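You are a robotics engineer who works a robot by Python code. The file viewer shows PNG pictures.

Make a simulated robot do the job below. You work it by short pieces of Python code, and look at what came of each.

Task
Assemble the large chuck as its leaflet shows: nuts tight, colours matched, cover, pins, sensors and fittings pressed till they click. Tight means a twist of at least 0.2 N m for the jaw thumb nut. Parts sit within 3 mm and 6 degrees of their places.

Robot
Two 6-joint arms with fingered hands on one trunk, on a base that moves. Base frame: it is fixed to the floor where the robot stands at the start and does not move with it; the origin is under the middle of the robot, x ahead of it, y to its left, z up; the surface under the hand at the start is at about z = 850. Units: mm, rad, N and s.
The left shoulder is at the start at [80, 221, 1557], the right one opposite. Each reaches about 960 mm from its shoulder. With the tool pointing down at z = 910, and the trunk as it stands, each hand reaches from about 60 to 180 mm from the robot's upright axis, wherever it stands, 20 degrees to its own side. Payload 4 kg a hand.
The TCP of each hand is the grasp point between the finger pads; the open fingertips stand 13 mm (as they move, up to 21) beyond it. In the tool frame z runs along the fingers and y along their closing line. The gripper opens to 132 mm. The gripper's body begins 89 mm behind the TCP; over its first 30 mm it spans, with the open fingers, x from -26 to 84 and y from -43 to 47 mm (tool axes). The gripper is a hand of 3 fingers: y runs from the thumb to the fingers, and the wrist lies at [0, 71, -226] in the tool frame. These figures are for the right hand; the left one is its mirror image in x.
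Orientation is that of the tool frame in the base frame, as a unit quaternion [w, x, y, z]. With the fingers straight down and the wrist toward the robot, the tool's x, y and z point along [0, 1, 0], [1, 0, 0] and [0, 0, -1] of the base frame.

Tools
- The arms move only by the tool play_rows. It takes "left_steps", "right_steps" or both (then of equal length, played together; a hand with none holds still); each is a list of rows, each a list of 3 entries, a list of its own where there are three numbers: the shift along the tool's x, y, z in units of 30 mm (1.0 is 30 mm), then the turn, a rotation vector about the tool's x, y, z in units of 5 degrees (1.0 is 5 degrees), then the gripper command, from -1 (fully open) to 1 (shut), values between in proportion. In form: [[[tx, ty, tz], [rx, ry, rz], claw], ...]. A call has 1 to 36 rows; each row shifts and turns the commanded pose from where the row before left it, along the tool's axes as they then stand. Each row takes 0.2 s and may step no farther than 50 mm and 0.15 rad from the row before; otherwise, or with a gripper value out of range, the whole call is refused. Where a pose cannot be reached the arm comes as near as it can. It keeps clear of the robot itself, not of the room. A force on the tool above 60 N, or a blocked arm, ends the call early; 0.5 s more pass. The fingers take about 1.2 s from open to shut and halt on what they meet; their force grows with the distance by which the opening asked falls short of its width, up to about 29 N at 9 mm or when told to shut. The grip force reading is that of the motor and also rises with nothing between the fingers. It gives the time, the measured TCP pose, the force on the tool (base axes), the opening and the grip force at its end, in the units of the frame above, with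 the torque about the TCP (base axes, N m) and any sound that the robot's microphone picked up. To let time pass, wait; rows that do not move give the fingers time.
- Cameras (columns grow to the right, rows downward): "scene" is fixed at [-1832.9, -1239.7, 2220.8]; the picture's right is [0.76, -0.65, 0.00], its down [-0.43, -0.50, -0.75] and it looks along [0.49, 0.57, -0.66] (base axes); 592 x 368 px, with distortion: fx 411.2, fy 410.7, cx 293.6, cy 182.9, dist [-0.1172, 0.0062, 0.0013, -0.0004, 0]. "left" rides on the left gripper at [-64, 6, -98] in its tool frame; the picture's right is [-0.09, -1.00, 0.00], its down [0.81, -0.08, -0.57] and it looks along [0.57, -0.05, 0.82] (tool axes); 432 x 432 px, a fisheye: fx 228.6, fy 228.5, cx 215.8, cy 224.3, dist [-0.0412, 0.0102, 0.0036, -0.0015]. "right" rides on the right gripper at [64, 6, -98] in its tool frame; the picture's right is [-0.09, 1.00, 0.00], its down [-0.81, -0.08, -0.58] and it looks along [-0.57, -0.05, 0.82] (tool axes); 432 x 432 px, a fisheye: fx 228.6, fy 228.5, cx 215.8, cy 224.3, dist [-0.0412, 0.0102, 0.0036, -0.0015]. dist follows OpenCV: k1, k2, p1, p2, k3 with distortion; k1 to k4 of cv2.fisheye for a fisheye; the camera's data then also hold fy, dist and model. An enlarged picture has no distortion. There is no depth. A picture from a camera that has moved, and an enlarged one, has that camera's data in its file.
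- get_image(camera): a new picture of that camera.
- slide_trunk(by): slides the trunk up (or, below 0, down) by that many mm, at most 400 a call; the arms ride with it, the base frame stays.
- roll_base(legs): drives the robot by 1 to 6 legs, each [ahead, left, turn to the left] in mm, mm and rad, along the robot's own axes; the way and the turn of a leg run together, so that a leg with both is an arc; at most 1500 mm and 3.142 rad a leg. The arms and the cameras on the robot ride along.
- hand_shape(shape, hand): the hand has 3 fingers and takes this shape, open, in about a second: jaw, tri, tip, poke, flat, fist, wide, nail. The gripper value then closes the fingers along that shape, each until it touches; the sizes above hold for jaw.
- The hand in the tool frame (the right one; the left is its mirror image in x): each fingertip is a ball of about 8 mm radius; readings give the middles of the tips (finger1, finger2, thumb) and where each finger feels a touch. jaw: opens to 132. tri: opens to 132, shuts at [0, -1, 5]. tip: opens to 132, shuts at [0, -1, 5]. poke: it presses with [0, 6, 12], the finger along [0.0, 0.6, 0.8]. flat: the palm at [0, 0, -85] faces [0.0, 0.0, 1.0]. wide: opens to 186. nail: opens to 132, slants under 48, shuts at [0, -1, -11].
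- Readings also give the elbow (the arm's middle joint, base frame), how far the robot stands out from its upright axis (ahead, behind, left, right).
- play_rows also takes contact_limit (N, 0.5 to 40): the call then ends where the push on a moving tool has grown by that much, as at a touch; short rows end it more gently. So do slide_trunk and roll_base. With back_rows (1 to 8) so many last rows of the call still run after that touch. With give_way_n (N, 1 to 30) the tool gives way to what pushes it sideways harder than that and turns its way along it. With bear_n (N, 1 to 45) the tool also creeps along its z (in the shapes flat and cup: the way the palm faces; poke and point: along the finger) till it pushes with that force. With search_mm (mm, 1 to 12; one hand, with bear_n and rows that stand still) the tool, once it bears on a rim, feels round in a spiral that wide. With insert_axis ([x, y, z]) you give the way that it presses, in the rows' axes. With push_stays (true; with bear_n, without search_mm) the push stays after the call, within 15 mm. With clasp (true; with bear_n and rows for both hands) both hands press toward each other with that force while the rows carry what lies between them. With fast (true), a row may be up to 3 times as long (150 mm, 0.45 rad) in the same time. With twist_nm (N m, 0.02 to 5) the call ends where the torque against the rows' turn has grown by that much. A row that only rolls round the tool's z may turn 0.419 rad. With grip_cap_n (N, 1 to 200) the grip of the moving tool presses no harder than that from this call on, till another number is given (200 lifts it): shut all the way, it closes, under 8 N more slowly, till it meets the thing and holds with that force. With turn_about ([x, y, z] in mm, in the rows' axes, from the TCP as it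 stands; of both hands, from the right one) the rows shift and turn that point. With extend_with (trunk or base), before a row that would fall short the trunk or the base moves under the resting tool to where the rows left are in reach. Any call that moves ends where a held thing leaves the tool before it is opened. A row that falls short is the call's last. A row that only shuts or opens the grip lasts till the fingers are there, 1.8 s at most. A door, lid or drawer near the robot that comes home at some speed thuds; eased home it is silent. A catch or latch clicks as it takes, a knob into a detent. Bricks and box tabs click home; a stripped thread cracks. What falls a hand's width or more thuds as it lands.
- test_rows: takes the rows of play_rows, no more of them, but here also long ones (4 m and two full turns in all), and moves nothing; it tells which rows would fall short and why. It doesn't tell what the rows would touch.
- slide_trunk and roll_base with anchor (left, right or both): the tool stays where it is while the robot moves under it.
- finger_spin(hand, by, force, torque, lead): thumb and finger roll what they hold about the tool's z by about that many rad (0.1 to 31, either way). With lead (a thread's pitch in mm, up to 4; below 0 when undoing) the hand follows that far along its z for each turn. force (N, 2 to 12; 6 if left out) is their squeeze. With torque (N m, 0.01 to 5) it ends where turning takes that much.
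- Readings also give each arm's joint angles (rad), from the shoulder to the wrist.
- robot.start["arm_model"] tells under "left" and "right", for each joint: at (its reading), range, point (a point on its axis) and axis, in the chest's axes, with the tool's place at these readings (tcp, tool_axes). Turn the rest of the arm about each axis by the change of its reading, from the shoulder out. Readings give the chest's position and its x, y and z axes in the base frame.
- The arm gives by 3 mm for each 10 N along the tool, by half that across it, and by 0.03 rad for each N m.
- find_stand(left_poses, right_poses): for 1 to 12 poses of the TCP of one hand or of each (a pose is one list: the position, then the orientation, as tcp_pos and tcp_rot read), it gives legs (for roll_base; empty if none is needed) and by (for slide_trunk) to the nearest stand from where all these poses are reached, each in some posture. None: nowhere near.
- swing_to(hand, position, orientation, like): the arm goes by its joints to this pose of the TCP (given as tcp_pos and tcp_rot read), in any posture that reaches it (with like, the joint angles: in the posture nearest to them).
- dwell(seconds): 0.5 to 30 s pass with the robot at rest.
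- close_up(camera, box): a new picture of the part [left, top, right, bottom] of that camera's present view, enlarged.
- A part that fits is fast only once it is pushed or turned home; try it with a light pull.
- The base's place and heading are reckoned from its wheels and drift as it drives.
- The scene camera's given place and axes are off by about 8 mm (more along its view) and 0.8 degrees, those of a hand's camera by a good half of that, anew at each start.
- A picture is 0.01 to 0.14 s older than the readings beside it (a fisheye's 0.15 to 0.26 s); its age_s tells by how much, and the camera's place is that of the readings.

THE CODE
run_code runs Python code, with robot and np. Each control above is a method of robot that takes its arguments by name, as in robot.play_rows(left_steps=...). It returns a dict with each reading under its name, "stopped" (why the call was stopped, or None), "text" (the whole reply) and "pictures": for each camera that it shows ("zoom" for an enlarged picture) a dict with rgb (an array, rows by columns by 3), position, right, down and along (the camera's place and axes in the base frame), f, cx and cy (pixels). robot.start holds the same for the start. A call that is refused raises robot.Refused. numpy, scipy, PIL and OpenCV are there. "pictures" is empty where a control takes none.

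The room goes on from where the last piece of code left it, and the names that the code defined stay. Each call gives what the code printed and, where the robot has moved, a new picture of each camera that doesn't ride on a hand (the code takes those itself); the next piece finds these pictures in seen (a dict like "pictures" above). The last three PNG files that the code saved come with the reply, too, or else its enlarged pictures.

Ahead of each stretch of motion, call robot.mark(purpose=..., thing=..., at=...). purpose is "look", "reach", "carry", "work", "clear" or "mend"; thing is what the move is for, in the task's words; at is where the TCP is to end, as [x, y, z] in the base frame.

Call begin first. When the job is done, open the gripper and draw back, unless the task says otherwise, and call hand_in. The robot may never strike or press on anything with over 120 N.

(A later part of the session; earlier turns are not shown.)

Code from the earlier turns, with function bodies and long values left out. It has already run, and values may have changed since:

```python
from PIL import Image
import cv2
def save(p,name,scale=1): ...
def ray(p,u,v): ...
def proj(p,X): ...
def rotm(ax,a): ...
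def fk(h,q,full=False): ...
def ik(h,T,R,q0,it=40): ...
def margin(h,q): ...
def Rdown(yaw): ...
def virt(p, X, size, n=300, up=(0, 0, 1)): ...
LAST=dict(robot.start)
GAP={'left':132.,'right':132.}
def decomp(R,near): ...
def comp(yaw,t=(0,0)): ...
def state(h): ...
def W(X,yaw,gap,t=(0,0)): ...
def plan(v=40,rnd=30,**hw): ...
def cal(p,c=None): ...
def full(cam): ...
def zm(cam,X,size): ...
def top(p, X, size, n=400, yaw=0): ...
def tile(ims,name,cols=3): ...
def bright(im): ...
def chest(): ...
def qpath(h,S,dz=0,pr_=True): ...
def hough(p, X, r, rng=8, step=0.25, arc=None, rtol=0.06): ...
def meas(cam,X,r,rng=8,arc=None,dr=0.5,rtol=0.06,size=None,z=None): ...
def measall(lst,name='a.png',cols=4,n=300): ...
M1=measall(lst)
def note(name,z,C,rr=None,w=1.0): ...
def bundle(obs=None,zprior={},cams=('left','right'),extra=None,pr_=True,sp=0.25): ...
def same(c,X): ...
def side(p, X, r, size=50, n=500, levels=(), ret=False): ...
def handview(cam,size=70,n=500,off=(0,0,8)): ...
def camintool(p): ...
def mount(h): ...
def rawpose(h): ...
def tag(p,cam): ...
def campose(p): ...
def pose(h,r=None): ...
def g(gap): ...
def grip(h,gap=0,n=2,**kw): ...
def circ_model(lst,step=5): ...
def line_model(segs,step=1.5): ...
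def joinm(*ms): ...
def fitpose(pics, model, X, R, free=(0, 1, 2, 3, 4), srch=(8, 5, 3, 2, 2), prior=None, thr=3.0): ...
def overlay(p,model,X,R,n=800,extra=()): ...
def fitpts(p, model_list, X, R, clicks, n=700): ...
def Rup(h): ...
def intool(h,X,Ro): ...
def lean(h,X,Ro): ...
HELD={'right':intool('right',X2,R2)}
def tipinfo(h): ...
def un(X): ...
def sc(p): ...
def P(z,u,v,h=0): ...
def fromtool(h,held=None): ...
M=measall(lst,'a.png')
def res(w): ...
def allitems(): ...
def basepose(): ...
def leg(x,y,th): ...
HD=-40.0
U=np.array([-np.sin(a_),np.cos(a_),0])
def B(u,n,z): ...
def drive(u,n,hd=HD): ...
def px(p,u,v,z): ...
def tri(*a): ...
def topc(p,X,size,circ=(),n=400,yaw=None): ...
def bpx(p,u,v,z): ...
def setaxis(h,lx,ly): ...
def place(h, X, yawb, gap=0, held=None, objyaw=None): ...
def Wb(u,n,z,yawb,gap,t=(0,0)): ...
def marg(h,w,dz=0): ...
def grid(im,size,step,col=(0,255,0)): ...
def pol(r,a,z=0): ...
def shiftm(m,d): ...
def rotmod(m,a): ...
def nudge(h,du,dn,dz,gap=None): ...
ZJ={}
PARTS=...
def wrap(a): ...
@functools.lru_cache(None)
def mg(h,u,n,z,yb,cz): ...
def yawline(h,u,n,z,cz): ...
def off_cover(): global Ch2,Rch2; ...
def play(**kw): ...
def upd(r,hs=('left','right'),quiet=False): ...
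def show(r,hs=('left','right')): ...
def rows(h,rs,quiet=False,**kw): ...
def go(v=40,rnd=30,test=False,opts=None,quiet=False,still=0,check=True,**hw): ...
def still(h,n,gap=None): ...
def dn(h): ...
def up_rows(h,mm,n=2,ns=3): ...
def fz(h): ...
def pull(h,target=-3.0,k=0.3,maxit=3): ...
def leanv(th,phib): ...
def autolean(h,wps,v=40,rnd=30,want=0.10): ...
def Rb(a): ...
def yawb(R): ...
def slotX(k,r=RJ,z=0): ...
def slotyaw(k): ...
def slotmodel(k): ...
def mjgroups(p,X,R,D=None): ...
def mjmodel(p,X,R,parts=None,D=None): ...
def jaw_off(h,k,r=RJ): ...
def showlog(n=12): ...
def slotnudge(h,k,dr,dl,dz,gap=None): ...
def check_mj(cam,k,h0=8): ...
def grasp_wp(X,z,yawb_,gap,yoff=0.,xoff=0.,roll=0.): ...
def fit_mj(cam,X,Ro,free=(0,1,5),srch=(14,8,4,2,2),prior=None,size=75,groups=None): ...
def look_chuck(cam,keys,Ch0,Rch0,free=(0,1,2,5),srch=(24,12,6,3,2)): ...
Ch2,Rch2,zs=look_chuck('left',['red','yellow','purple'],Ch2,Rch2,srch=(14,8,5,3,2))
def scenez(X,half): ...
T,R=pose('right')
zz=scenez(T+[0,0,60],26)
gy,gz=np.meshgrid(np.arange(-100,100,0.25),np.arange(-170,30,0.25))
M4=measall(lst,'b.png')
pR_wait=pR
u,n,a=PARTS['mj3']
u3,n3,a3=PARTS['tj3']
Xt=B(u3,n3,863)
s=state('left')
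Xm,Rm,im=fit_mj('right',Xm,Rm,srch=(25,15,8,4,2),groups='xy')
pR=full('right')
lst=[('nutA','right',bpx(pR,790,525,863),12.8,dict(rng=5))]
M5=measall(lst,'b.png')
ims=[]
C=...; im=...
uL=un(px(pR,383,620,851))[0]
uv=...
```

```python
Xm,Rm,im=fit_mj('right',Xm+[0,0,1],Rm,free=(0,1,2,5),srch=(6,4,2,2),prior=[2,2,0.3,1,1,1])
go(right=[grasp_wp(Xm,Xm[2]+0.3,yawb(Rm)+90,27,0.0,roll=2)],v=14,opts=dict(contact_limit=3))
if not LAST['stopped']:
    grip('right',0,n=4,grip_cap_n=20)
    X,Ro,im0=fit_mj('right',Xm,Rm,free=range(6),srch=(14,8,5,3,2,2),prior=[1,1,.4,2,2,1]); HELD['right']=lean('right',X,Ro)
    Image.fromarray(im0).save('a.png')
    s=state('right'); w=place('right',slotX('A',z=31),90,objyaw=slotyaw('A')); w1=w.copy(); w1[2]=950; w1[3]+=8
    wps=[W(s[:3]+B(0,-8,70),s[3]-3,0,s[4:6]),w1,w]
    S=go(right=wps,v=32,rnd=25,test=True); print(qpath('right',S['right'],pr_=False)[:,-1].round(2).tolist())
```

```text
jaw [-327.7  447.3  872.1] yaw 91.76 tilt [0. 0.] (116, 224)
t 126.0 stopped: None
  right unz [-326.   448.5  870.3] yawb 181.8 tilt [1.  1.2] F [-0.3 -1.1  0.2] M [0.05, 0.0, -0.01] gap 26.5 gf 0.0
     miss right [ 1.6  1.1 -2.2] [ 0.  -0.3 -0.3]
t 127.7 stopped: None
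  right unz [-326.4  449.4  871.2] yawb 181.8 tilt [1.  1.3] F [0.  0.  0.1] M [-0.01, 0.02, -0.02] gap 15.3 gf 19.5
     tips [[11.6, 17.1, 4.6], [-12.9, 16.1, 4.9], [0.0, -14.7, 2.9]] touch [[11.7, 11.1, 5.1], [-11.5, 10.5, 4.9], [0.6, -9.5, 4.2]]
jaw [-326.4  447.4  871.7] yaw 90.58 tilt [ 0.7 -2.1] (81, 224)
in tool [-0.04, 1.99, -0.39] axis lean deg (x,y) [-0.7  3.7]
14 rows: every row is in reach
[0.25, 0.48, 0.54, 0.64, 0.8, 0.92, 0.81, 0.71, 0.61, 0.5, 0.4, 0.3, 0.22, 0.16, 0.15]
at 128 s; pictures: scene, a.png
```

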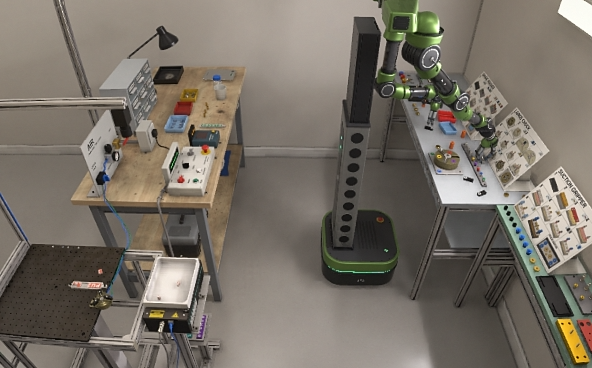

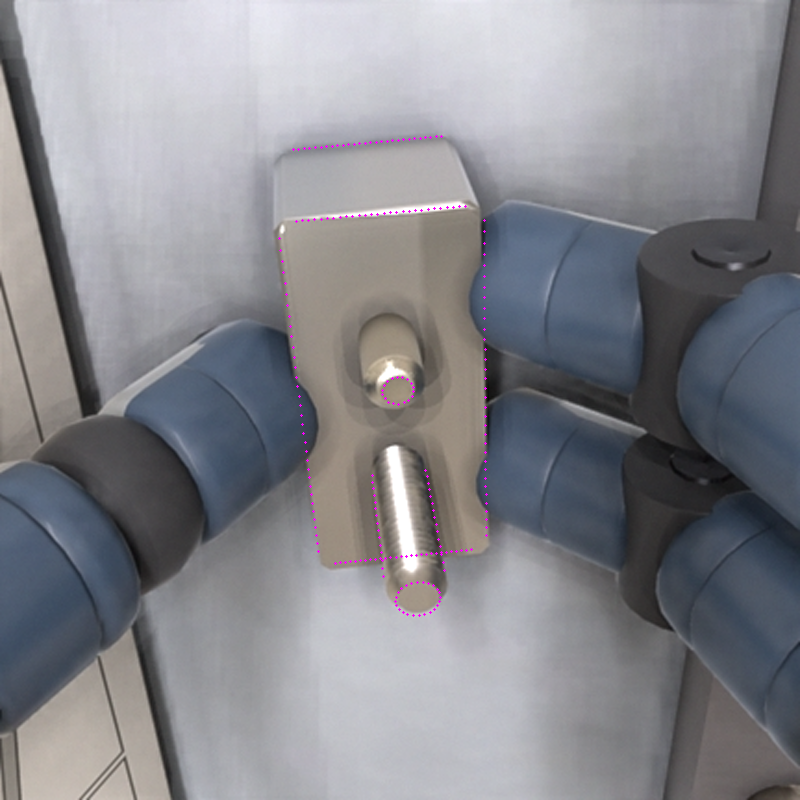

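```python
robot.mark(purpose='carry',thing='master jaw',at=slotX('A',z=15).tolist())
go(right=wps,v=32,rnd=25,still=2)
Ch2,Rch2,zs=look_chuck('right',['red','yellow','purple'],Ch2,Rch2)
X,Ro,im0=fit_mj('right',*fromtool('right'),free=range(6),srch=(10,6,4,3,2,2),prior=[1,1,.4,2,2,1]); HELD['right']=lean('right',X,Ro)
d=jaw_off('right','A'); save(full('right'),'right.png',2); Image.fromarray(im0).save('a.png')
```

```text
t 129.2 stopped: stopped in row 6 (right hand): the held thing left the tool; the commanded pose is now the measured one
  right unz [-333.2  407.9  944. ] yawb 163.7 tilt [1.4 0.6] F [ 0.2  0.2 -0.4] M [0.01, 0.02, -0.01] gap 0.0 gf 1.9
     miss right [ 20.9 140.7  12.6] [72.9 -1.   3.5]
chuck [-355.2  229.3  901.2] rot 0.33 [0. 0.] (159, 405)
jaw [-332.5  406.4  944.4] yaw 70.99 tilt [ 6.1 -9.4] (15, 224)
in tool [-0.23, 1.67, -0.37] axis lean deg (x,y) [-3.5 12.2]
off radial,lateral,height [135.2  21.7  43.1] yaw 70.66 tilt [ 6.1 -9.4]
at 129 s; pictures: scene, right.png, a.png
```

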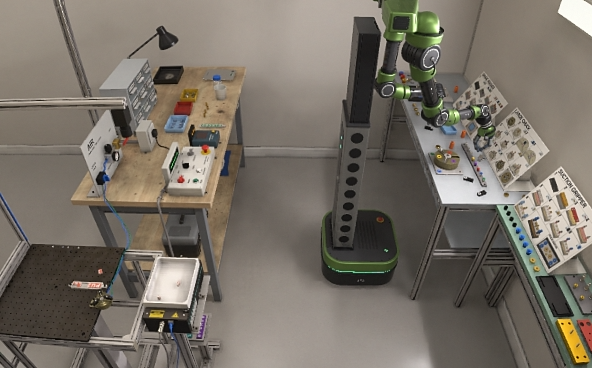

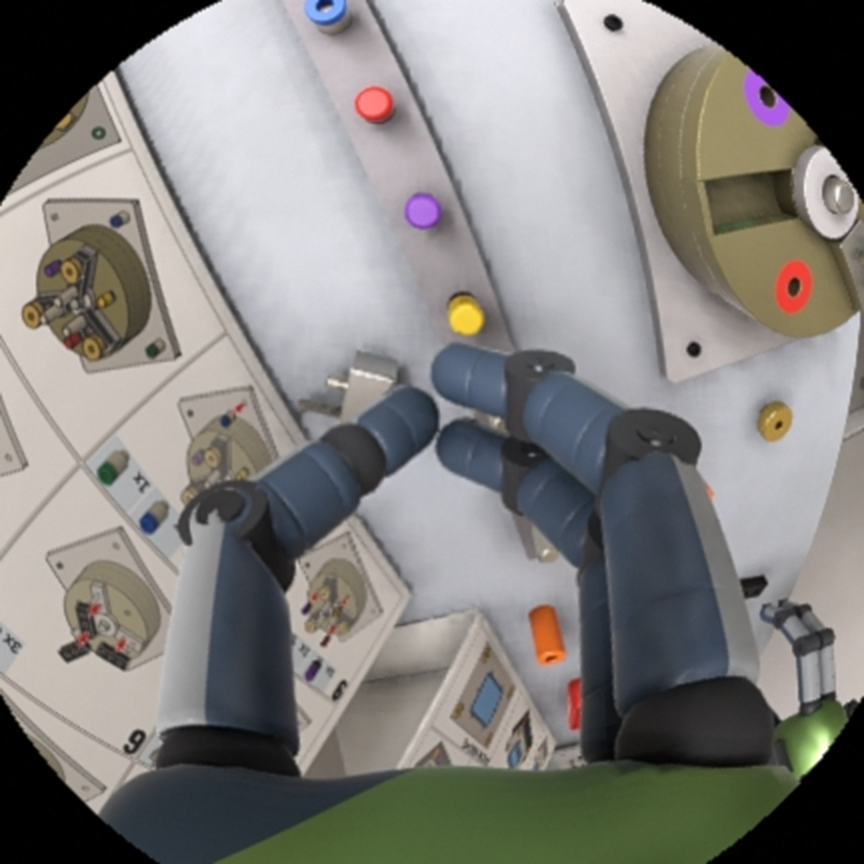

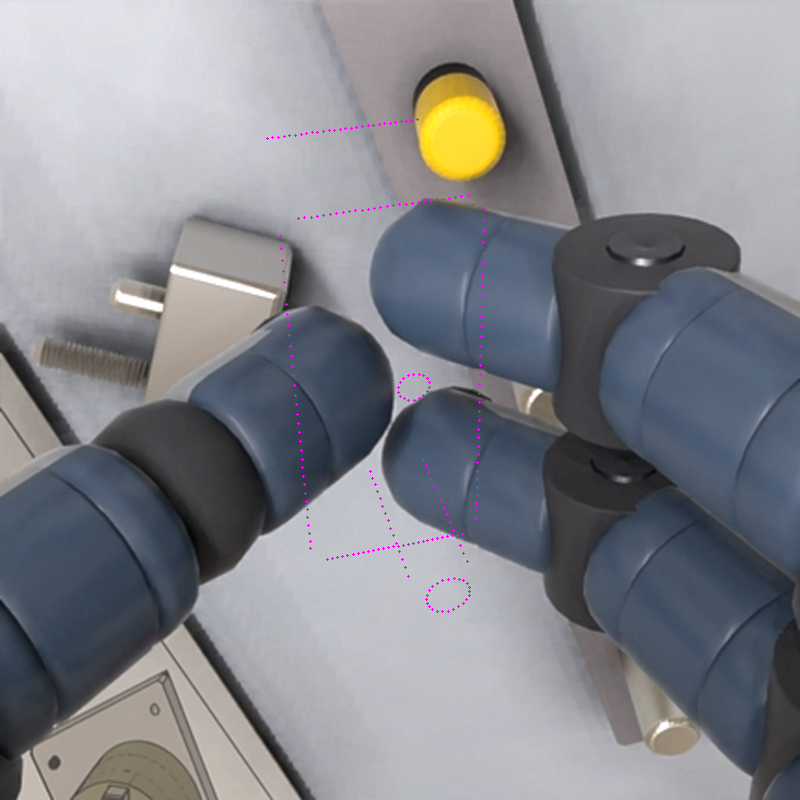

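```python
Ch2=B(-352.8,226.6,901.8); Rch2=Rb(-0.35); GAP['right']=0
pR=full('right'); X=px(pR,365,385,865); zz=zm('right',X,90); print(un(X),un(pR['position']))
Image.fromarray(grid(bright(top(zz,B(-330,450,869.6),100,1000,HD)).copy(),100,5)).save('a.png')
z=scenez(B(-330,450,860),22); save(z,'b.png',2)
```

```text
[-314.9  444.1  865. ] [-392.9  388.3 1043.9]
at 129 s; pictures: a.png, b.png
```

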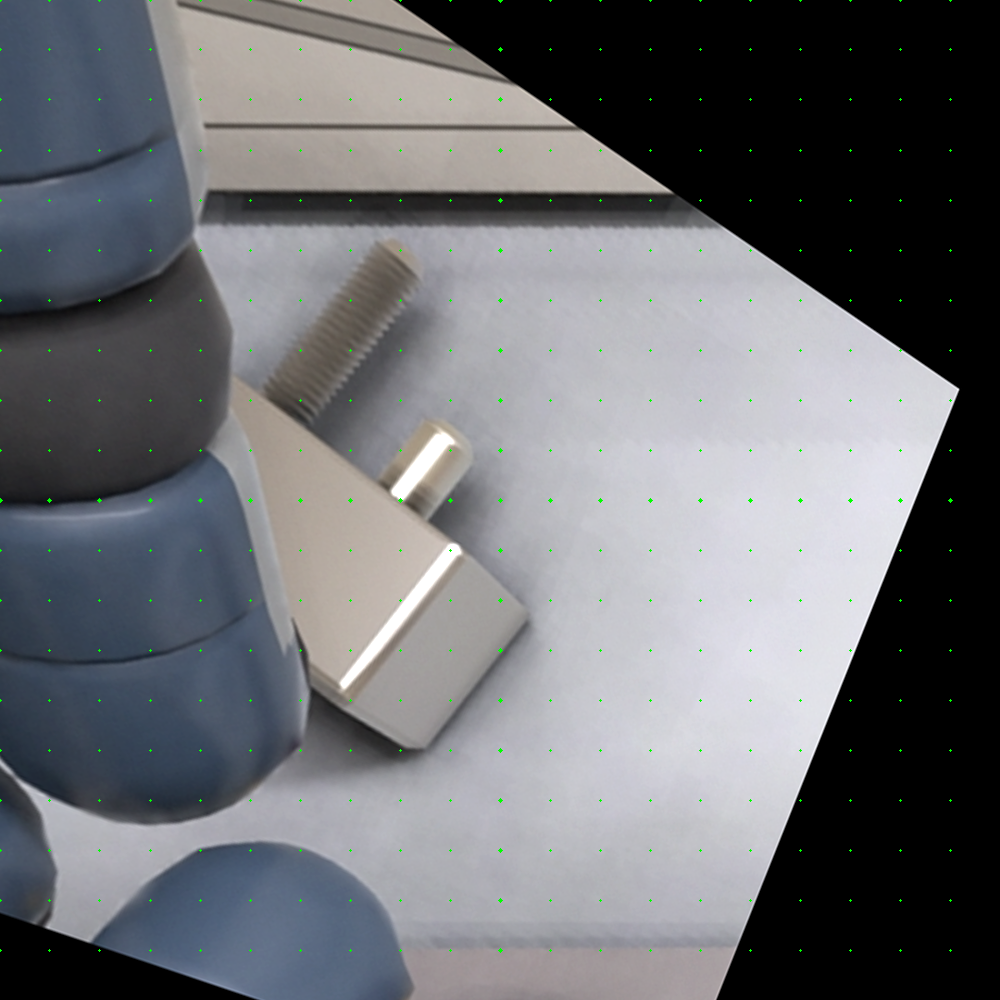

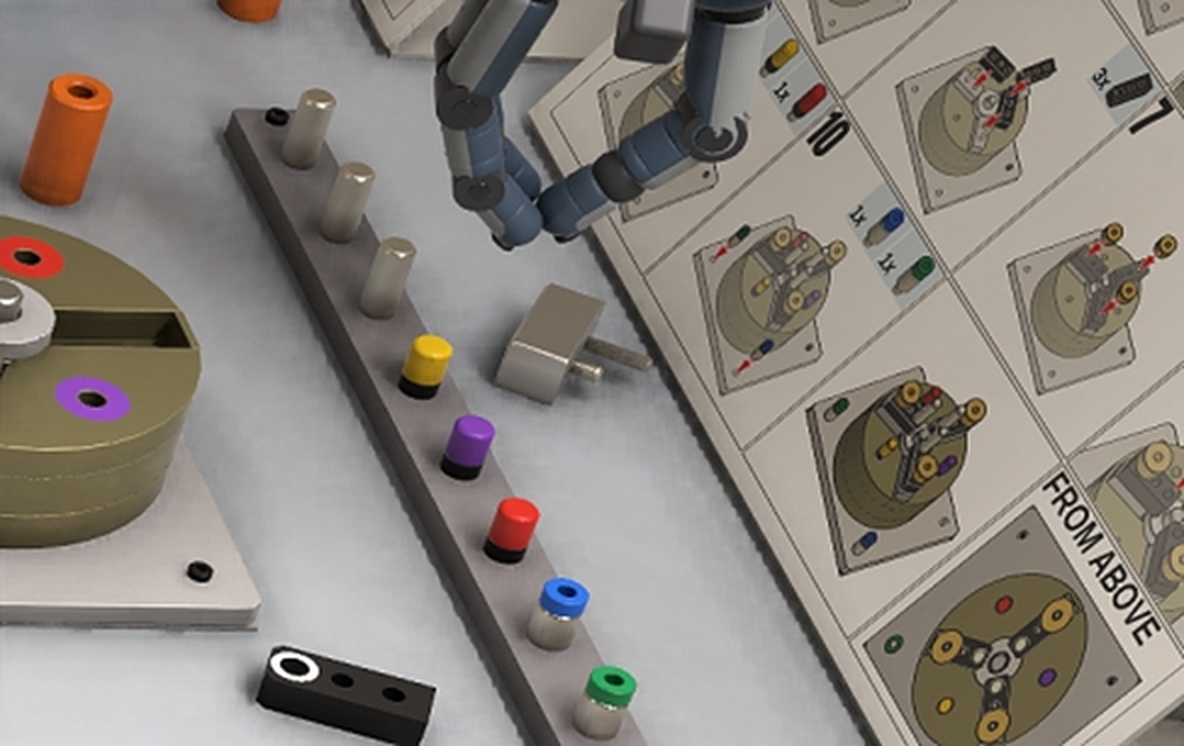

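```python
def tipped(u,n,z,yb,th,gap=0):
    R=Rdown(yb+HD)@rotm([0,1,0],np.radians(th)); y,t=decomp(R,yb+HD); return W(B(u,n,z),y,gap,t)
def pathmarg(h,ws,cz,q0):
    c,Rc=chest(); c=c.copy(); c[2]=cz; q=np.array(q0,float); out=[]
    for a,b in zip(ws[:-1],ws[1:]):
        for t in np.linspace(0,1,9)[1:]:
            w=a+(b-a)*t; q,e=ik(h,Rc.T@(w[:3]-c),Rc.T@comp(w[3],w[4:6]),q); out.append(margin(h,q) if e<1e-3 else -9)
    el=c+Rc@fk(h,q,True)[2][2]
    return round(float(min(out)),2),q.round(2).tolist(),un(el).round()
for cz in (1575,1530,1490):
    w0=tipped(-302.5,451,868,-127,0); m,q0=marg('left',w0,cz-chest()[0][2]); print(cz,'left pick',m)
    if q0 is None: continue
    for (u,n) in ((-110,190),(-130,215)):
        for yb in (-127,-105,-90):
            print('   ',u,n,yb,pathmarg('left',[w0,tipped(-302,440,950,-127,0),tipped(u,n,950,yb,60),tipped(u,n,866,yb,60)],cz,q0))
for cz in (1575,1530,1490):
    print(cz,'right regrasp',[(yb,marg('right',Wb(-115,200,868,yb,0),cz-chest()[0][2])[0]) for yb in (143,165,180)],'right pick',marg('right',w0,cz-chest()[0][2])[0])
```

```text
1575 left pick -9
1530 left pick 0.38
    -110 190 -127 (-0.91, [0.62, -0.52, 0.0, 1.56, 1.76, -0.46, -3.91], array([-208., -232., 1186.]))
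    -110 190 -105 (0.44, [-0.09, -0.59, 0.0, 1.58, -1.74, -0.56, 0.11], array([-102., -282., 1197.]))
    -110 190 -90 (0.51, [-0.54, -0.53, 0.0, 1.56, -1.34, -1.16, 0.08], array([ -38., -240., 1187.]))
    -130 215 -127 (-1.05, [0.39, -0.49, 0.0, 1.54, 2.01, -0.27, -4.05], array([-173., -241., 1182.]))
    -130 215 -105 (0.51, [-0.24, -0.53, 0.0, 1.56, -1.6, -0.68, 0.02], array([ -81., -258., 1187.]))
    -130 215 -90 (0.53, [-0.57, -0.46, 0.0, 1.52, -1.31, -1.2, 0.05], array([ -48., -217., 1176.]))
1490 left pick 0.73
    -110 190 -127 (-0.67, [0.62, -0.58, 0.0, 1.72, 1.55, -0.45, -3.68], array([-220., -249., 1156.]))
    -110 190 -105 (0.4, [-0.09, -0.65, 0.0, 1.75, -1.58, -0.55, -0.09], array([ -99., -303., 1168.]))
    -110 190 -90 (0.47, [-0.54, -0.59, 0.0, 1.72, -1.3, -1.19, -0.03], array([ -27., -257., 1156.]))
    -130 215 -127 (-0.63, [0.39, -0.55, 0.0, 1.71, 1.6, -0.24, -3.63], array([-181., -260., 1151.]))
    -130 215 -105 (0.47, [-0.24, -0.59, 0.0, 1.72, -1.47, -0.69, -0.14], array([ -76., -278., 1157.]))
    -130 215 -90 (0.47, [-0.57, -0.51, 0.0, 1.69, -1.27, -1.23, -0.06], array([ -37., -234., 1144.]))
1575 right regrasp [(143, -9), (165, 0.52), (180, 0.68)] right pick -9
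1530 right regrasp [(143, 0.58), (165, 0.75), (180, 0.78)] right pick 0.58
1490 right regrasp [(143, 0.44), (165, 0.64), (180, 0.78)] right pick 0.63
at 129 s; pictures: none, as the robot has not moved
```

```python
for cz in (1560,1550,1540): print(cz,marg('left',w0,cz-chest()[0][2])[0],marg('right',Wb(-352.5,269,935,89.6,0),cz-chest()[0][2])[0])
Xf=B(-302.5,451,869.6)
robot.mark(purpose='mend',thing='master jaw',at=Xf.tolist())
s=state('left')
go(left=[W([s[0],s[1],975],s[3],40,s[4:6]),grasp_wp(Xf,965,-127,54,roll=2)],right=[Wb(-480,330,1010,165,20),Wb(-530,270,1010,165,30)],v=36,rnd=40)
upd(robot.slide_trunk(by=-40),('left',)); robot.dwell(seconds=0.5) if False else None
def lying(X,a):  # pose of the jaw's frame: x outward along heading a, z (stud) level at heading a-90
    x=Rb(a)[:,0]; z=Rb(a-90)[:,0]; Ro=np.stack([x,np.cross(z,x),z],1); return np.array([X[0],X[1],X[2]-10])+10*z,Ro
def boxmodel(p,X,Ro):
    c=Ro.T@(p['position']-X); lo=np.array([-22,-10,-20.]); hi=np.array([22,10,0.]); vis={(k,s):(c[k]>hi[k] if s else c[k]<lo[k]) for k in range(3) for s in (0,1)}; segs=[]
    for k in range(3):
        i,j=[q for q in range(3) if q!=k]
        for si in (0,1):
            for sj in (0,1):
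                if vis[(i,si)] or vis[(j,sj)]:
                    a=np.zeros(3); a[i]=(hi[i]-.3) if si else (lo[i]+.3); a[j]=(hi[j]-.3) if sj else (lo[j]+.3); b=a.copy(); a[k]=lo[k]+1.5; b[k]=hi[k]-1.5; segs.append((a,b))
    for x0,hh in ((8,20),(-8,8)):
        al=np.arctan2(c[1],c[0]-x0)
        segs+=[([x0+3*np.cos(al+sg*1.55),3*np.sin(al+sg*1.55),3],[x0+3*np.cos(al+sg*1.55),3*np.sin(al+sg*1.55),hh]) for sg in(-1,1)]
    return line_model(segs,1.0)
X,Ro=lying(Xf,53); zz=zm('left',X,90); m=boxmodel(zz,X,Ro)
X,Ro,n_=fitpose(zz,m,X,Ro,free=(0,1,5),srch=(20,12,8,4,2)); print(un(X),yawb(Ro),n_); Xl,Rl=X,Ro
Image.fromarray(overlay(zz,m,X,Ro,800)).save('a.png'); save(full('left'),'left.png',2)
```

```text
1560 -9 0.06
1550 -9 0.03
1540 -9 0.01
t 133.4 stopped: None
  left unz [-302.9  451.   965.6] yawb -126.8 tilt [-0.1  1.9] F [-0.7  0.1  0.9] M [0.01, 0.02, 0.01] gap 53.1 gf 0.0
  right unz [-531.8  267.4 1010.3] yawb 164.8 tilt [0.2 0.3] F [-0.9  0.1  0.1] M [0.03, -0.01, -0.02] gap 29.8 gf 0.0
     miss left [-0.5 -0.1  0.6] [ 0.2  0.4 -0. ]
     miss right [-1.8 -2.6  0.3] [-0.2  0.2  0.3]
t 134.6 stopped: None
  left unz [-302.7  450.5  926.2] yawb -126.8 tilt [-0.2  1.9] F [0.3 0.2 1. ] M [-0.01, -0.01, 0.04] gap 53.1 gf 0.0
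[-313.8  457.5  859.6] 54.55538668120104 (59, 235)
at 135 s; pictures: scene, a.png, left.png
```

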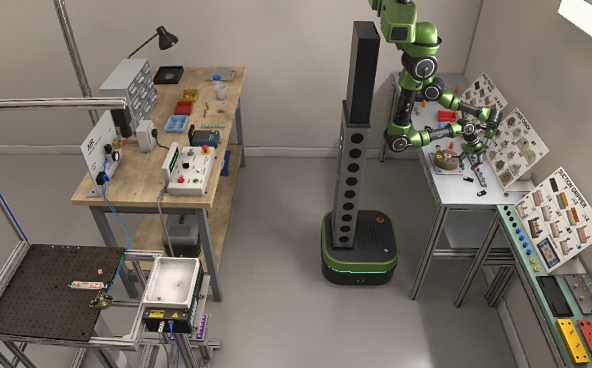

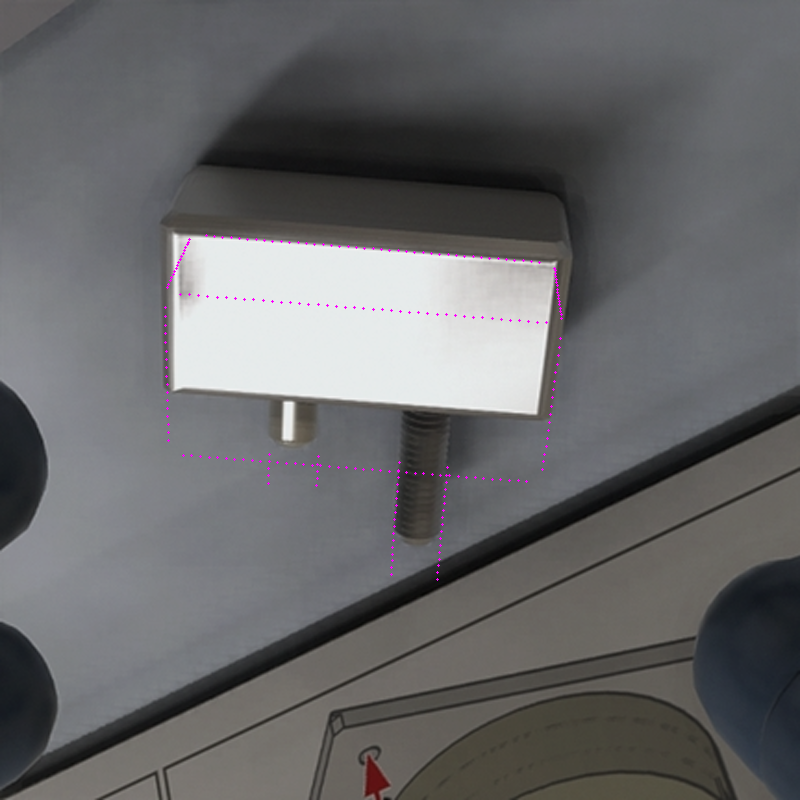

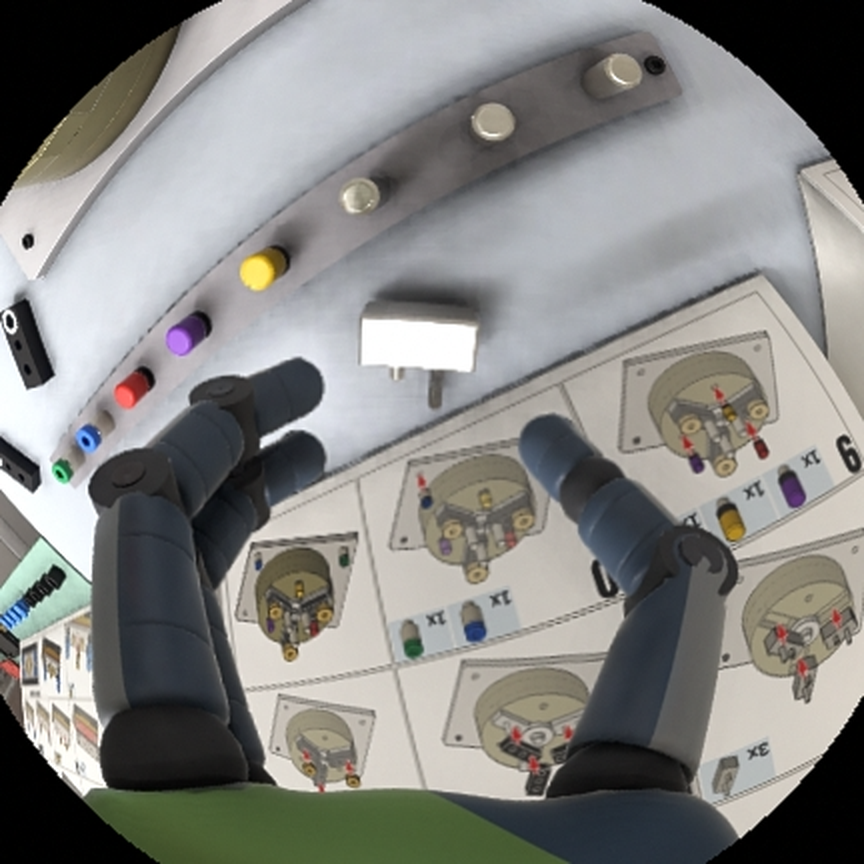

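```python
X=Xl-7.3*Rl[:,2]; m=boxmodel(zz,X,Rl)
X,Ro,n_=fitpose(zz,m,X,Rl,free=(0,1,5),srch=(6,4,3,2)); print(un(X),yawb(Ro),n_); Xl,Rl=X,Ro; Xf=Xl-10*Rl[:,2]+[0,0,10]; print('centre',un(Xf))
im=overlay(zz,m,X,Ro,800)
pL=full('left'); print(un(pL['position'])); RK={}; ims=[]
for nm,(u,v),zt in [('pin1',(622,72),886),('pin2',(492,121),886),('pin3',(360,195),886),('yellow',(261,270),877),('purple',(183,336),877),('red',(130,389),877),('blue',(88,439),880),('green',(62,471),880)]:
    X=px(pL,u,v,zt); z=zm('left',X-[0,0,10],45); RK[nm]=(z,X); print(nm,un(X)); ims.append(bright(virt(z,X-[0,0,10],40,400)))
Image.fromarray(im).save('a.png'); tile(ims,'b.png',4)
```

```text
[-309.   450.7  859.6] 54.59171413943511 (90, 235)
centre [-303.2  442.5  869.6]
[-262.7  395.7 1025.2]
pin1 [-197.   387.8  886. ]
pin2 [-242.4  386.7  886. ]
pin3 [-287.5  386.6  886. ]
yellow [-332.2  386.9  877. ]
purple [-376.4  386.   877. ]
red [-419.4  385.5  877. ]
blue [-466.5  386.1  880. ]
green [-510.   385.6  880. ]
at 135 s; pictures: a.png, b.png
```

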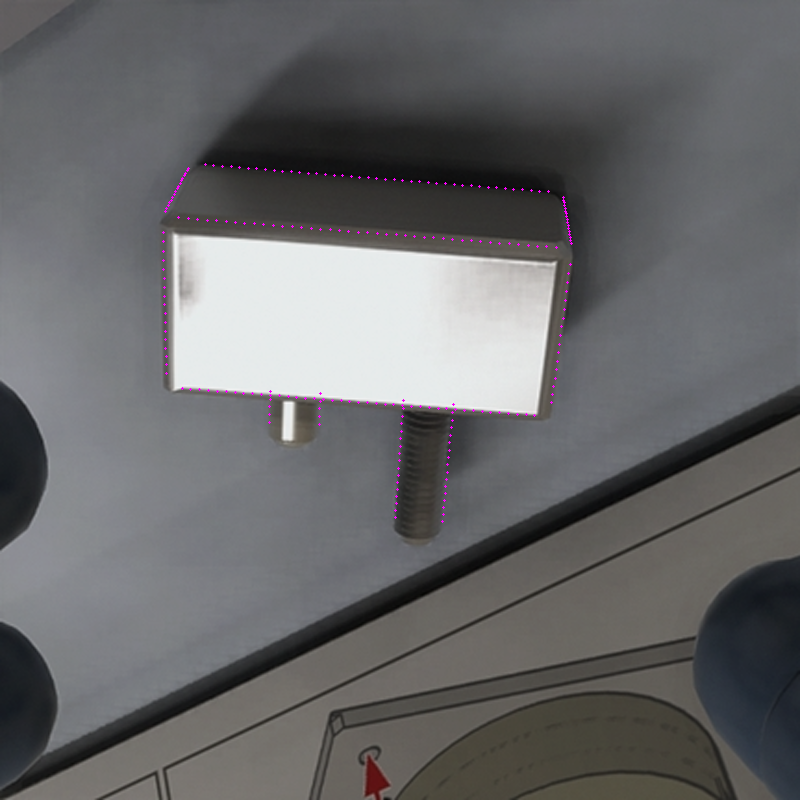

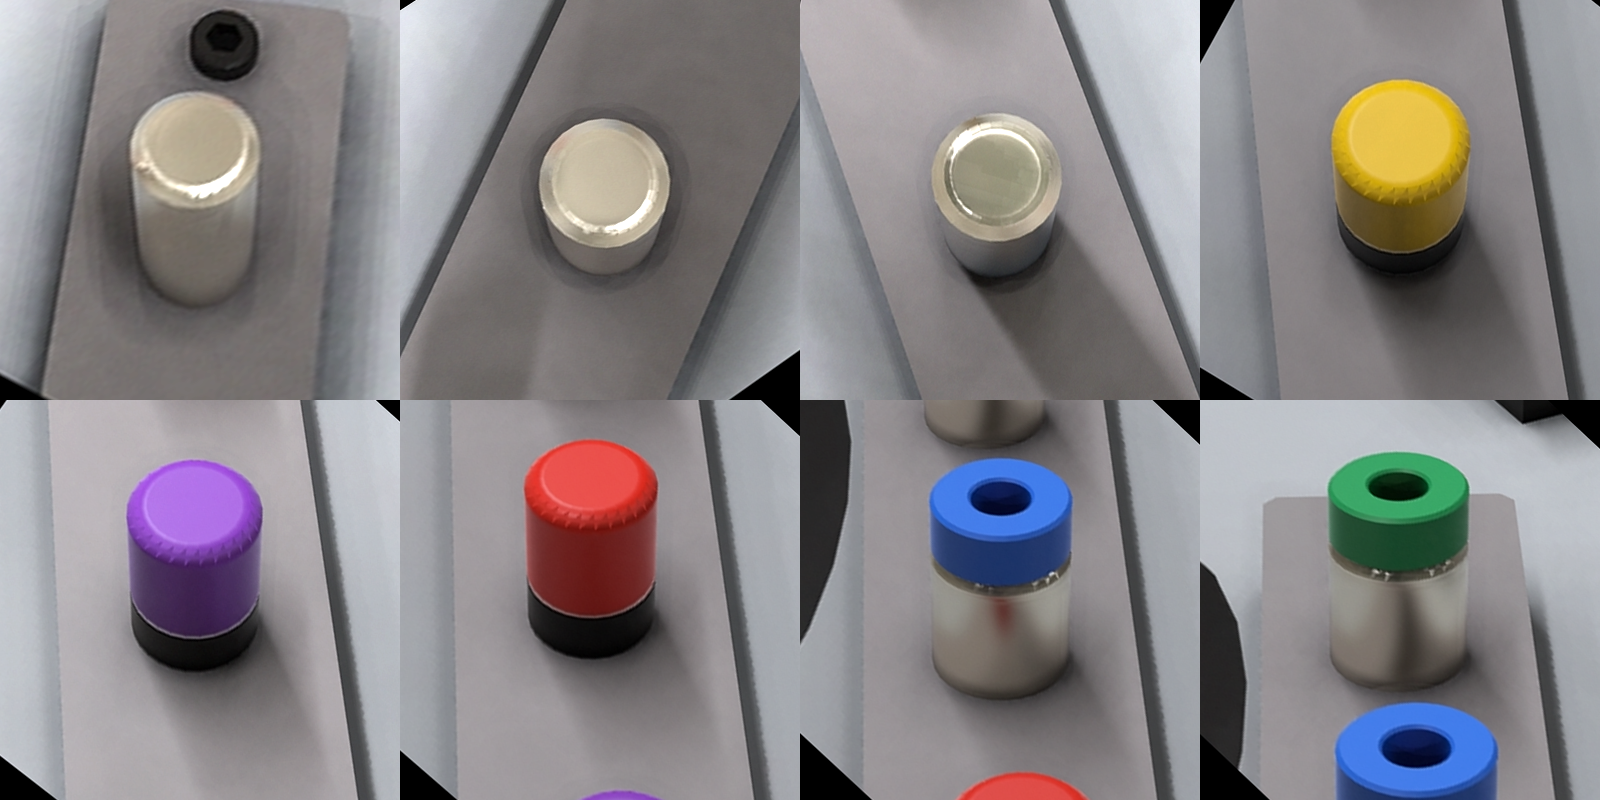

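```python
yb=yawb(Rl)-180
go(left=[grasp_wp(Xf,895,yb,49,1.8,roll=1),grasp_wp(Xf,868.2,yb,48,1.8,roll=1)],v=14,opts=dict(contact_limit=3))
if not LAST['stopped']:
    grip('left',0,n=4,grip_cap_n=25); tipinfo('left')
    zz=zm('left',Xl,90); m=boxmodel(zz,Xl,Rl); X,Ro,n_=fitpose(zz,m,Xl,Rl,free=range(6),srch=(16,10,6,4,3,2),prior=[1,1,.4,2,2,1]); print(un(X),n_,np.degrees(Ro[2])); HELD['left']=intool('left',X,Ro); print(HELD['left'][0])
    Image.fromarray(overlay(zz,m,X,Ro,800)).save('a.png')
```

```text
t 137.6 stopped: None
  left unz [-301.4  444.5  868.1] yawb -125.8 tilt [-0.4  0.6] F [-0.6 -0.8 -0.1] M [-0.03, 0.0, -0.01] gap 48.4 gf 0.1
     miss left [ 0.2  0.9 -0.1] [-0.4 -0.1 -0.3]
t 139.1 stopped: None
  left unz [-301.6  444.6  868. ] yawb -125.8 tilt [-0.4  0.6] F [-0.2 -0.2 -0.1] M [-0.01, 0.03, -0.04] gap 35.3 gf 17.2
     tips [[-12.0, 15.1, 2.3], [12.3, 30.9, 5.7], [0.2, -23.1, 1.5]] touch [[-5.8, 14.4, 1.4], [11.2, 25.8, 3.6], [1.5, -17.2, 2.4]]
centres z [865.9 862.8 866.2]
  touch 0 [ 131.3 -514.8  866.8] dist 6.3 down -8 deg
  touch 1 [ 124.4 -534.1  864.8] dist 5.6 down -21 deg
  touch 2 [ 163.7 -514.1  865.4] dist 6.1 down 8 deg
[-312.3  453.3  859.2] (128, 235) [ 2.1 57.  -4.9]
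[13.2  3.4  8.9]
at 139 s; pictures: scene, a.png
```

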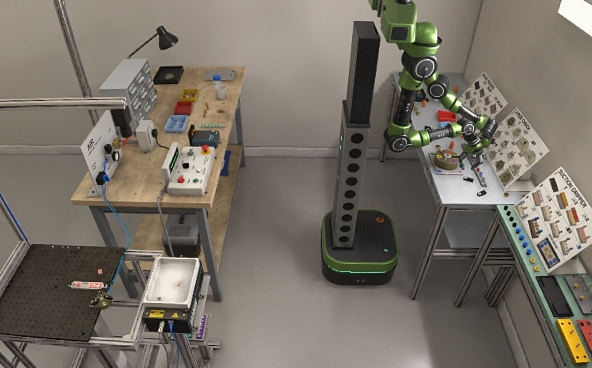

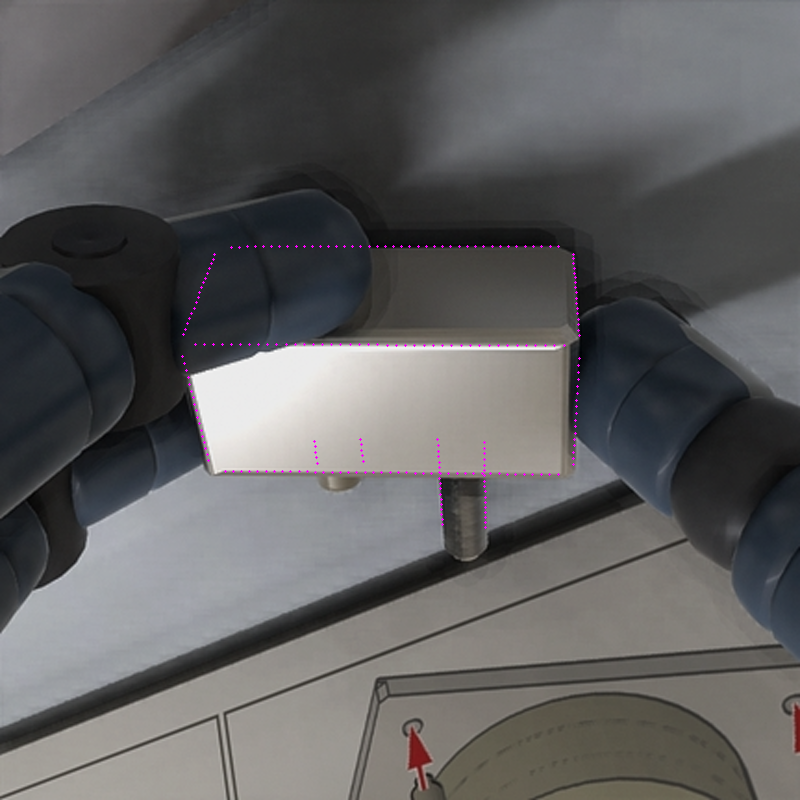

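```python
Xg=X; Rg=Ro
go(left=[nudge('left',0,0,0,54)],still=1,quiet=True)
a0=yawb(Rg); Xg,Rg=lying(Xg-10*Rg[:,2]*[1,1,0]+[0,0,869.6-Xg[2]],a0)
zz=zm('left',Xg,90); m=boxmodel(zz,Xg,Rg); Xl,Rl,n_=fitpose(zz,m,Xg,Rg,free=(0,1,5),srch=(14,8,4,3,2)); Xf=Xl-10*Rl[:,2]+[0,0,10]; print('centre',un(Xf),yawb(Rl),n_)
Image.fromarray(overlay(zz,m,Xl,Rl,800)).save('a.png')
```

```text
centre [-308.2  444.8  869.6] 63.33052248323804 (99, 235)
at 141 s; pictures: scene, a.png
```

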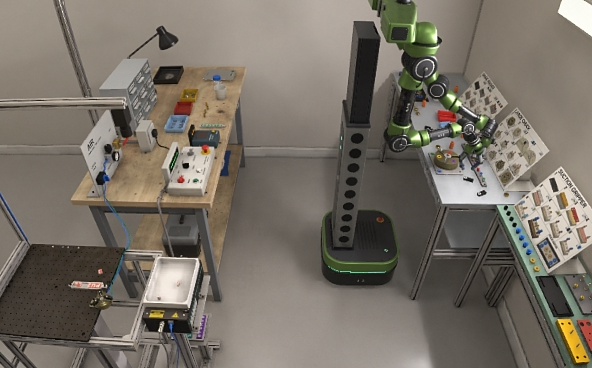

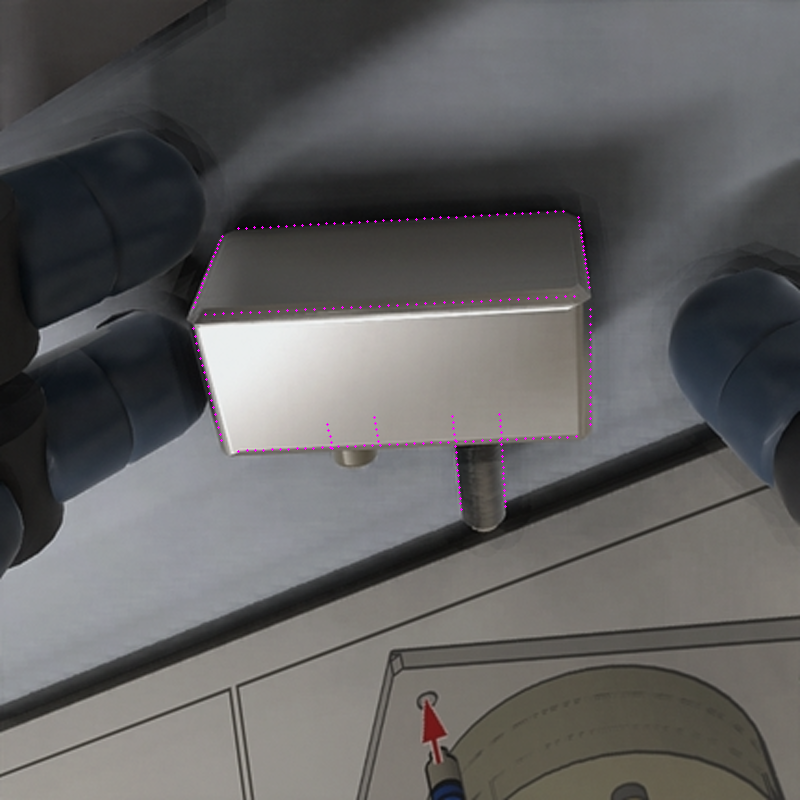

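```python
yb=yawb(Rl)-180
go(left=[grasp_wp(Xf,867.5,yb,54,0,xoff=-1,roll=1),grasp_wp(Xf,865.6,yb,52,0,xoff=-5.8,roll=1)],v=8,rnd=2,opts=dict(contact_limit=3))
if not LAST['stopped']:
    grip('left',0,n=5,grip_cap_n=16); tipinfo('left')
    zz=zm('left',Xl,90); m=boxmodel(zz,Xl,Rl); X,Ro,n_=fitpose(zz,m,Xl,Rl,free=range(6),srch=(16,10,6,4,3,2),prior=[1,1,.4,2,2,1]); print(un(X),yawb(Ro),n_,np.degrees(Ro[2])); HELD['left']=intool('left',X,Ro); print(HELD['left'][0])
    Image.fromarray(overlay(zz,m,X,Ro,800)).save('a.png')
```

```text
Traceback (most recent call last):
  File "code88", line 3, in <module>
    go(left=[grasp_wp(Xf,867.5,yb,54,0,xoff=-1,roll=1),grasp_wp(Xf,865.6,yb,52,0,xoff=-5.8,roll=1)],v=8,rnd=2,opts=dict(contact_limit=3))
    ~~^^^^^^^^^^^^^^^^^^^^^^^^^^^^^^^^^^^^^^^^^^^^^^^^^^^^^^^^^^^^^^^^^^^^^^^^^^^^^^^^^^^^^^^^^^^^^^^^^^^^^^^^^^^^^^^^^^^^^^^^^^^^^^^^^^^
  File "code58", line 37, in go
    elif 'fall short' in tt: raise RuntimeError(tt)
                             ^^^^^^^^^^^^^^^^^^^^^^
RuntimeError: left hand would fall short: row 2 (row 2: the arm is stretched; short by 3.0 mm and 0.052 rad; the last pose is in reach with the trunk moved by -150.0 mm; with extend_with the robot looks for a place from which the rows are in reach)
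left fingertips at the last pose, as now bent (base frame): [[109.0, -530.0, 862.0], [119.0, -552.0, 862.0], [179.0, -513.0, 861.0]]
at 141 s; pictures: scene
```

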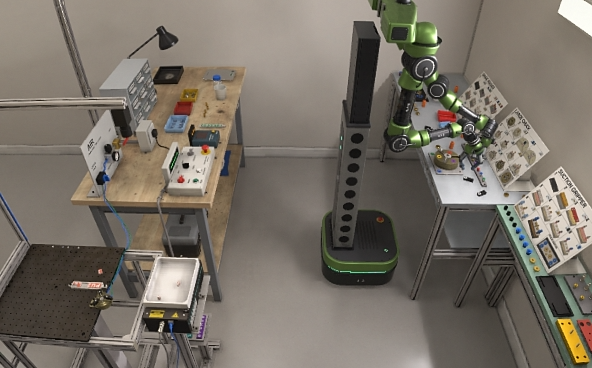

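```python
upd(robot.slide_trunk(by=-30,anchor='left'),('left','right'))
zz=zm('left',Xl,90); m=boxmodel(zz,Xl,Rl); Xl,Rl,n_=fitpose(zz,m,Xl,Rl,free=(0,1,5),srch=(14,8,4,3,2)); Xf=Xl-10*Rl[:,2]+[0,0,10]; print('centre',un(Xf),yawb(Rl),n_)
yb=yawb(Rl)-180
go(left=[grasp_wp(Xf,867.5,yb,54,0,xoff=-1,roll=1),grasp_wp(Xf,865.6,yb,52,0,xoff=-5.8,roll=1)],v=8,rnd=2,opts=dict(contact_limit=3))
if not LAST['stopped']:
    grip('left',0,n=5,grip_cap_n=16); tipinfo('left')
    zz=zm('left',Xl,90); m=boxmodel(zz,Xl,Rl); X,Ro,n_=fitpose(zz,m,Xl,Rl,free=range(6),srch=(16,10,6,4,3,2),prior=[1,1,.4,2,2,1]); print(un(X),yawb(Ro),n_,np.degrees(Ro[2])); HELD['left']=intool('left',X,Ro); print(HELD['left'][0])
    Image.fromarray(overlay(zz,m,X,Ro,800)).save('a.png')
```

```text
t 142.7 stopped: None
  left unz [-301.3  444.8  868.4] yawb -125.8 tilt [-0.4  0.6] F [ 0.3 -0.5  0.8] M [0.02, -0.01, 0.01] gap 53.9 gf 0.1
  right unz [-531.3  267.7  941.5] yawb 164.8 tilt [-0.1 -0.1] F [-0.9  0.1  0.2] M [0.01, 0.0, 0.0] gap 29.6 gf 0.1
centre [-308.1  444.4  869.6] 63.34822007577597 (97, 235)
t 143.8 stopped: None
  left unz [-311.3  449.   865.6] yawb -116.3 tilt [-0.5  1.2] F [ 0.2 -0.9  0.4] M [0.02, -0.03, -0.01] gap 52.2 gf 0.1
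     miss left [-0.7 -0.6  0. ] [ 0.4 -0.1  0.3]
t 145.8 stopped: None
  left unz [-310.9  448.9  865.4] yawb -116.3 tilt [-0.5  1.3] F [-0.3  0.   0. ] M [-0.02, 0.02, 0.0] gap 34.9 gf 11.0
     tips [[-11.9, 25.2, 5.3], [11.2, 15.3, 5.2], [0.1, -29.5, 3.8]] touch [[-11.0, 19.9, 4.9], [10.8, 10.1, 5.4], [0.3, -24.5, 3.5]]
centres z [860.7 860.5 860.9]
  touch 0 [ 121.4 -524.7  861. ] dist 5.4 down -3 deg
  touch 1 [ 139.1 -540.7  860.2] dist 5.2 down 4 deg
  touch 2 [ 166.6 -517.2  861.3] dist 5.0 down -5 deg
[-311.9  452.7  861.1] 62.966659822904404 (140, 235) [ 0.8 57.2  2.7]
[ 3.8 -0.9  4.3]
at 146 s; pictures: scene, a.png
```

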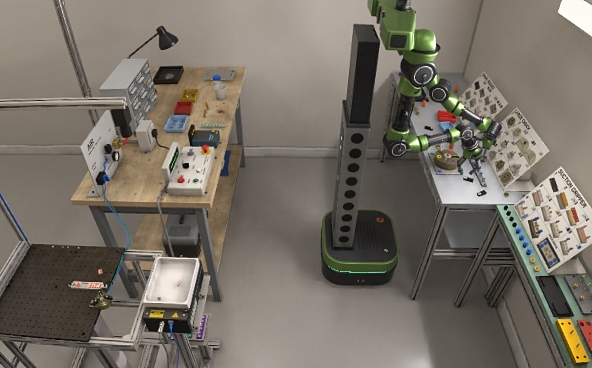

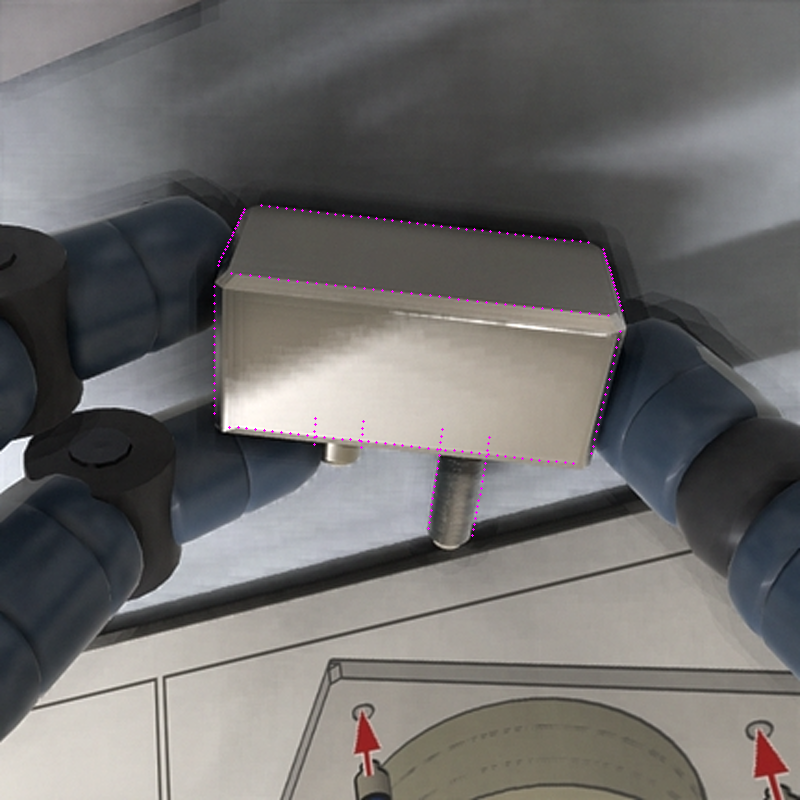

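```python
print('edge',[un(px(cal(ZJ['mj1'][0]) if False else cal(tag(robot.start['pictures']['scene'],'left')) if False else pR_wait,u,v,849.6)) for u,v in ((750,200),(748,330),(742,430))])
s=state('left'); u,n,z=un(s[:3])
wps=[W(s[:3]+B(2,-8,60),s[3],0,s[4:6]),tipped(-240,360,962,-105,10),tipped(-160,260,955,-92,42),tipped(-140,190,920,-90,62),tipped(-140,190,880,-90,62)]
S=go(left=wps,v=28,rnd=30,test=True); q=qpath('left',S['left'],pr_=False); print(q[:,-1].round(2).tolist()); print(np.abs(np.diff(q[:,:6],axis=0)).max(0).round(2).tolist())
```

```text
edge [array([-567.3,  125.7,  849.6]), array([-478.3,  128.8,  849.6]), array([-393.8,  124.2,  849.6])]
16 rows: every row is in reach
[0.45, 0.61, 0.55, 0.46, 0.39, 0.35, 0.32, 0.33, 0.37, 0.44, 0.51, 0.58, 0.58, 0.61, 0.57, 0.59, 0.61]
[0.11, 0.12, 0.21, 0.11, 0.1, 0.26]
at 146 s; pictures: scene
```

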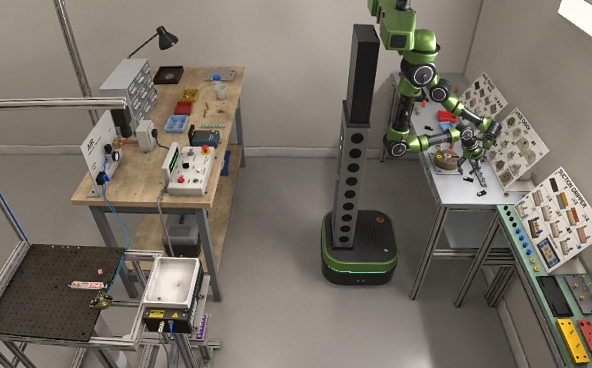

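```python
robot.mark(purpose='mend',thing='master jaw',at=B(-140,190,871).tolist())
go(left=wps,v=28,rnd=30)
if not LAST['stopped']:
    go(left=[tipped(-140,190,868,-90,62)],v=4,opts=dict(contact_limit=2.5),still=0)
    tipinfo('left'); X,Ro=fromtool('left'); print(un(X),un(Ro[:,2]*100))
save(full('left'),'left.png',2); save(scenez(B(-140,170,880),22),'a.png',2)
```

```text
t 150.1 stopped: None
  left unz [-139.5  193.1  877.9] yawb -90.2 tilt [-39.6 -47.4] F [-0.3 -0.9 -2.5] M [0.03, -0.03, 0.05] gap 34.7 gf 16.1
     tips [[-11.9, 25.2, 5.3], [11.2, 15.3, 5.2], [0.1, -28.9, 2.9]] touch [[-11.7, 20.8, 5.8], [10.8, 10.6, 5.9], [-0.6, -23.8, 3.4]]
     miss left [ 0.5  3.1 -2.1] [-0.2  0.2  0.1]
t 151.2 stopped: None
  left unz [-141.7  188.5  870.1] yawb -89.8 tilt [-40.3 -47.7] F [0.4 0.8 0.8] M [-0.05, 0.01, 0.01] gap 34.7 gf 15.6
     tips [[-11.9, 25.2, 5.3], [11.2, 15.3, 5.2], [0.1, -28.9, 2.9]] touch [[-12.2, 21.1, 6.0], [10.9, 11.3, 5.1], [0.2, -22.6, 4.7]]
     miss left [-1.7 -1.5  2.1] [ 0.2 -0.4 -0.2]
centres z [857.2 877.7 868.7]
  touch 0 [  39.4 -245.7  856.6] dist 4.2 down 8 deg
  touch 1 [  53.4 -244.5  877.5] dist 4.0 down 3 deg
  touch 2 [  71.1 -215.1  868. ] dist 6.6 down 6 deg
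[-140.8  194.   871.5] [-0.9 42.  90.8]
at 151 s; pictures: scene, left.png, a.png
```

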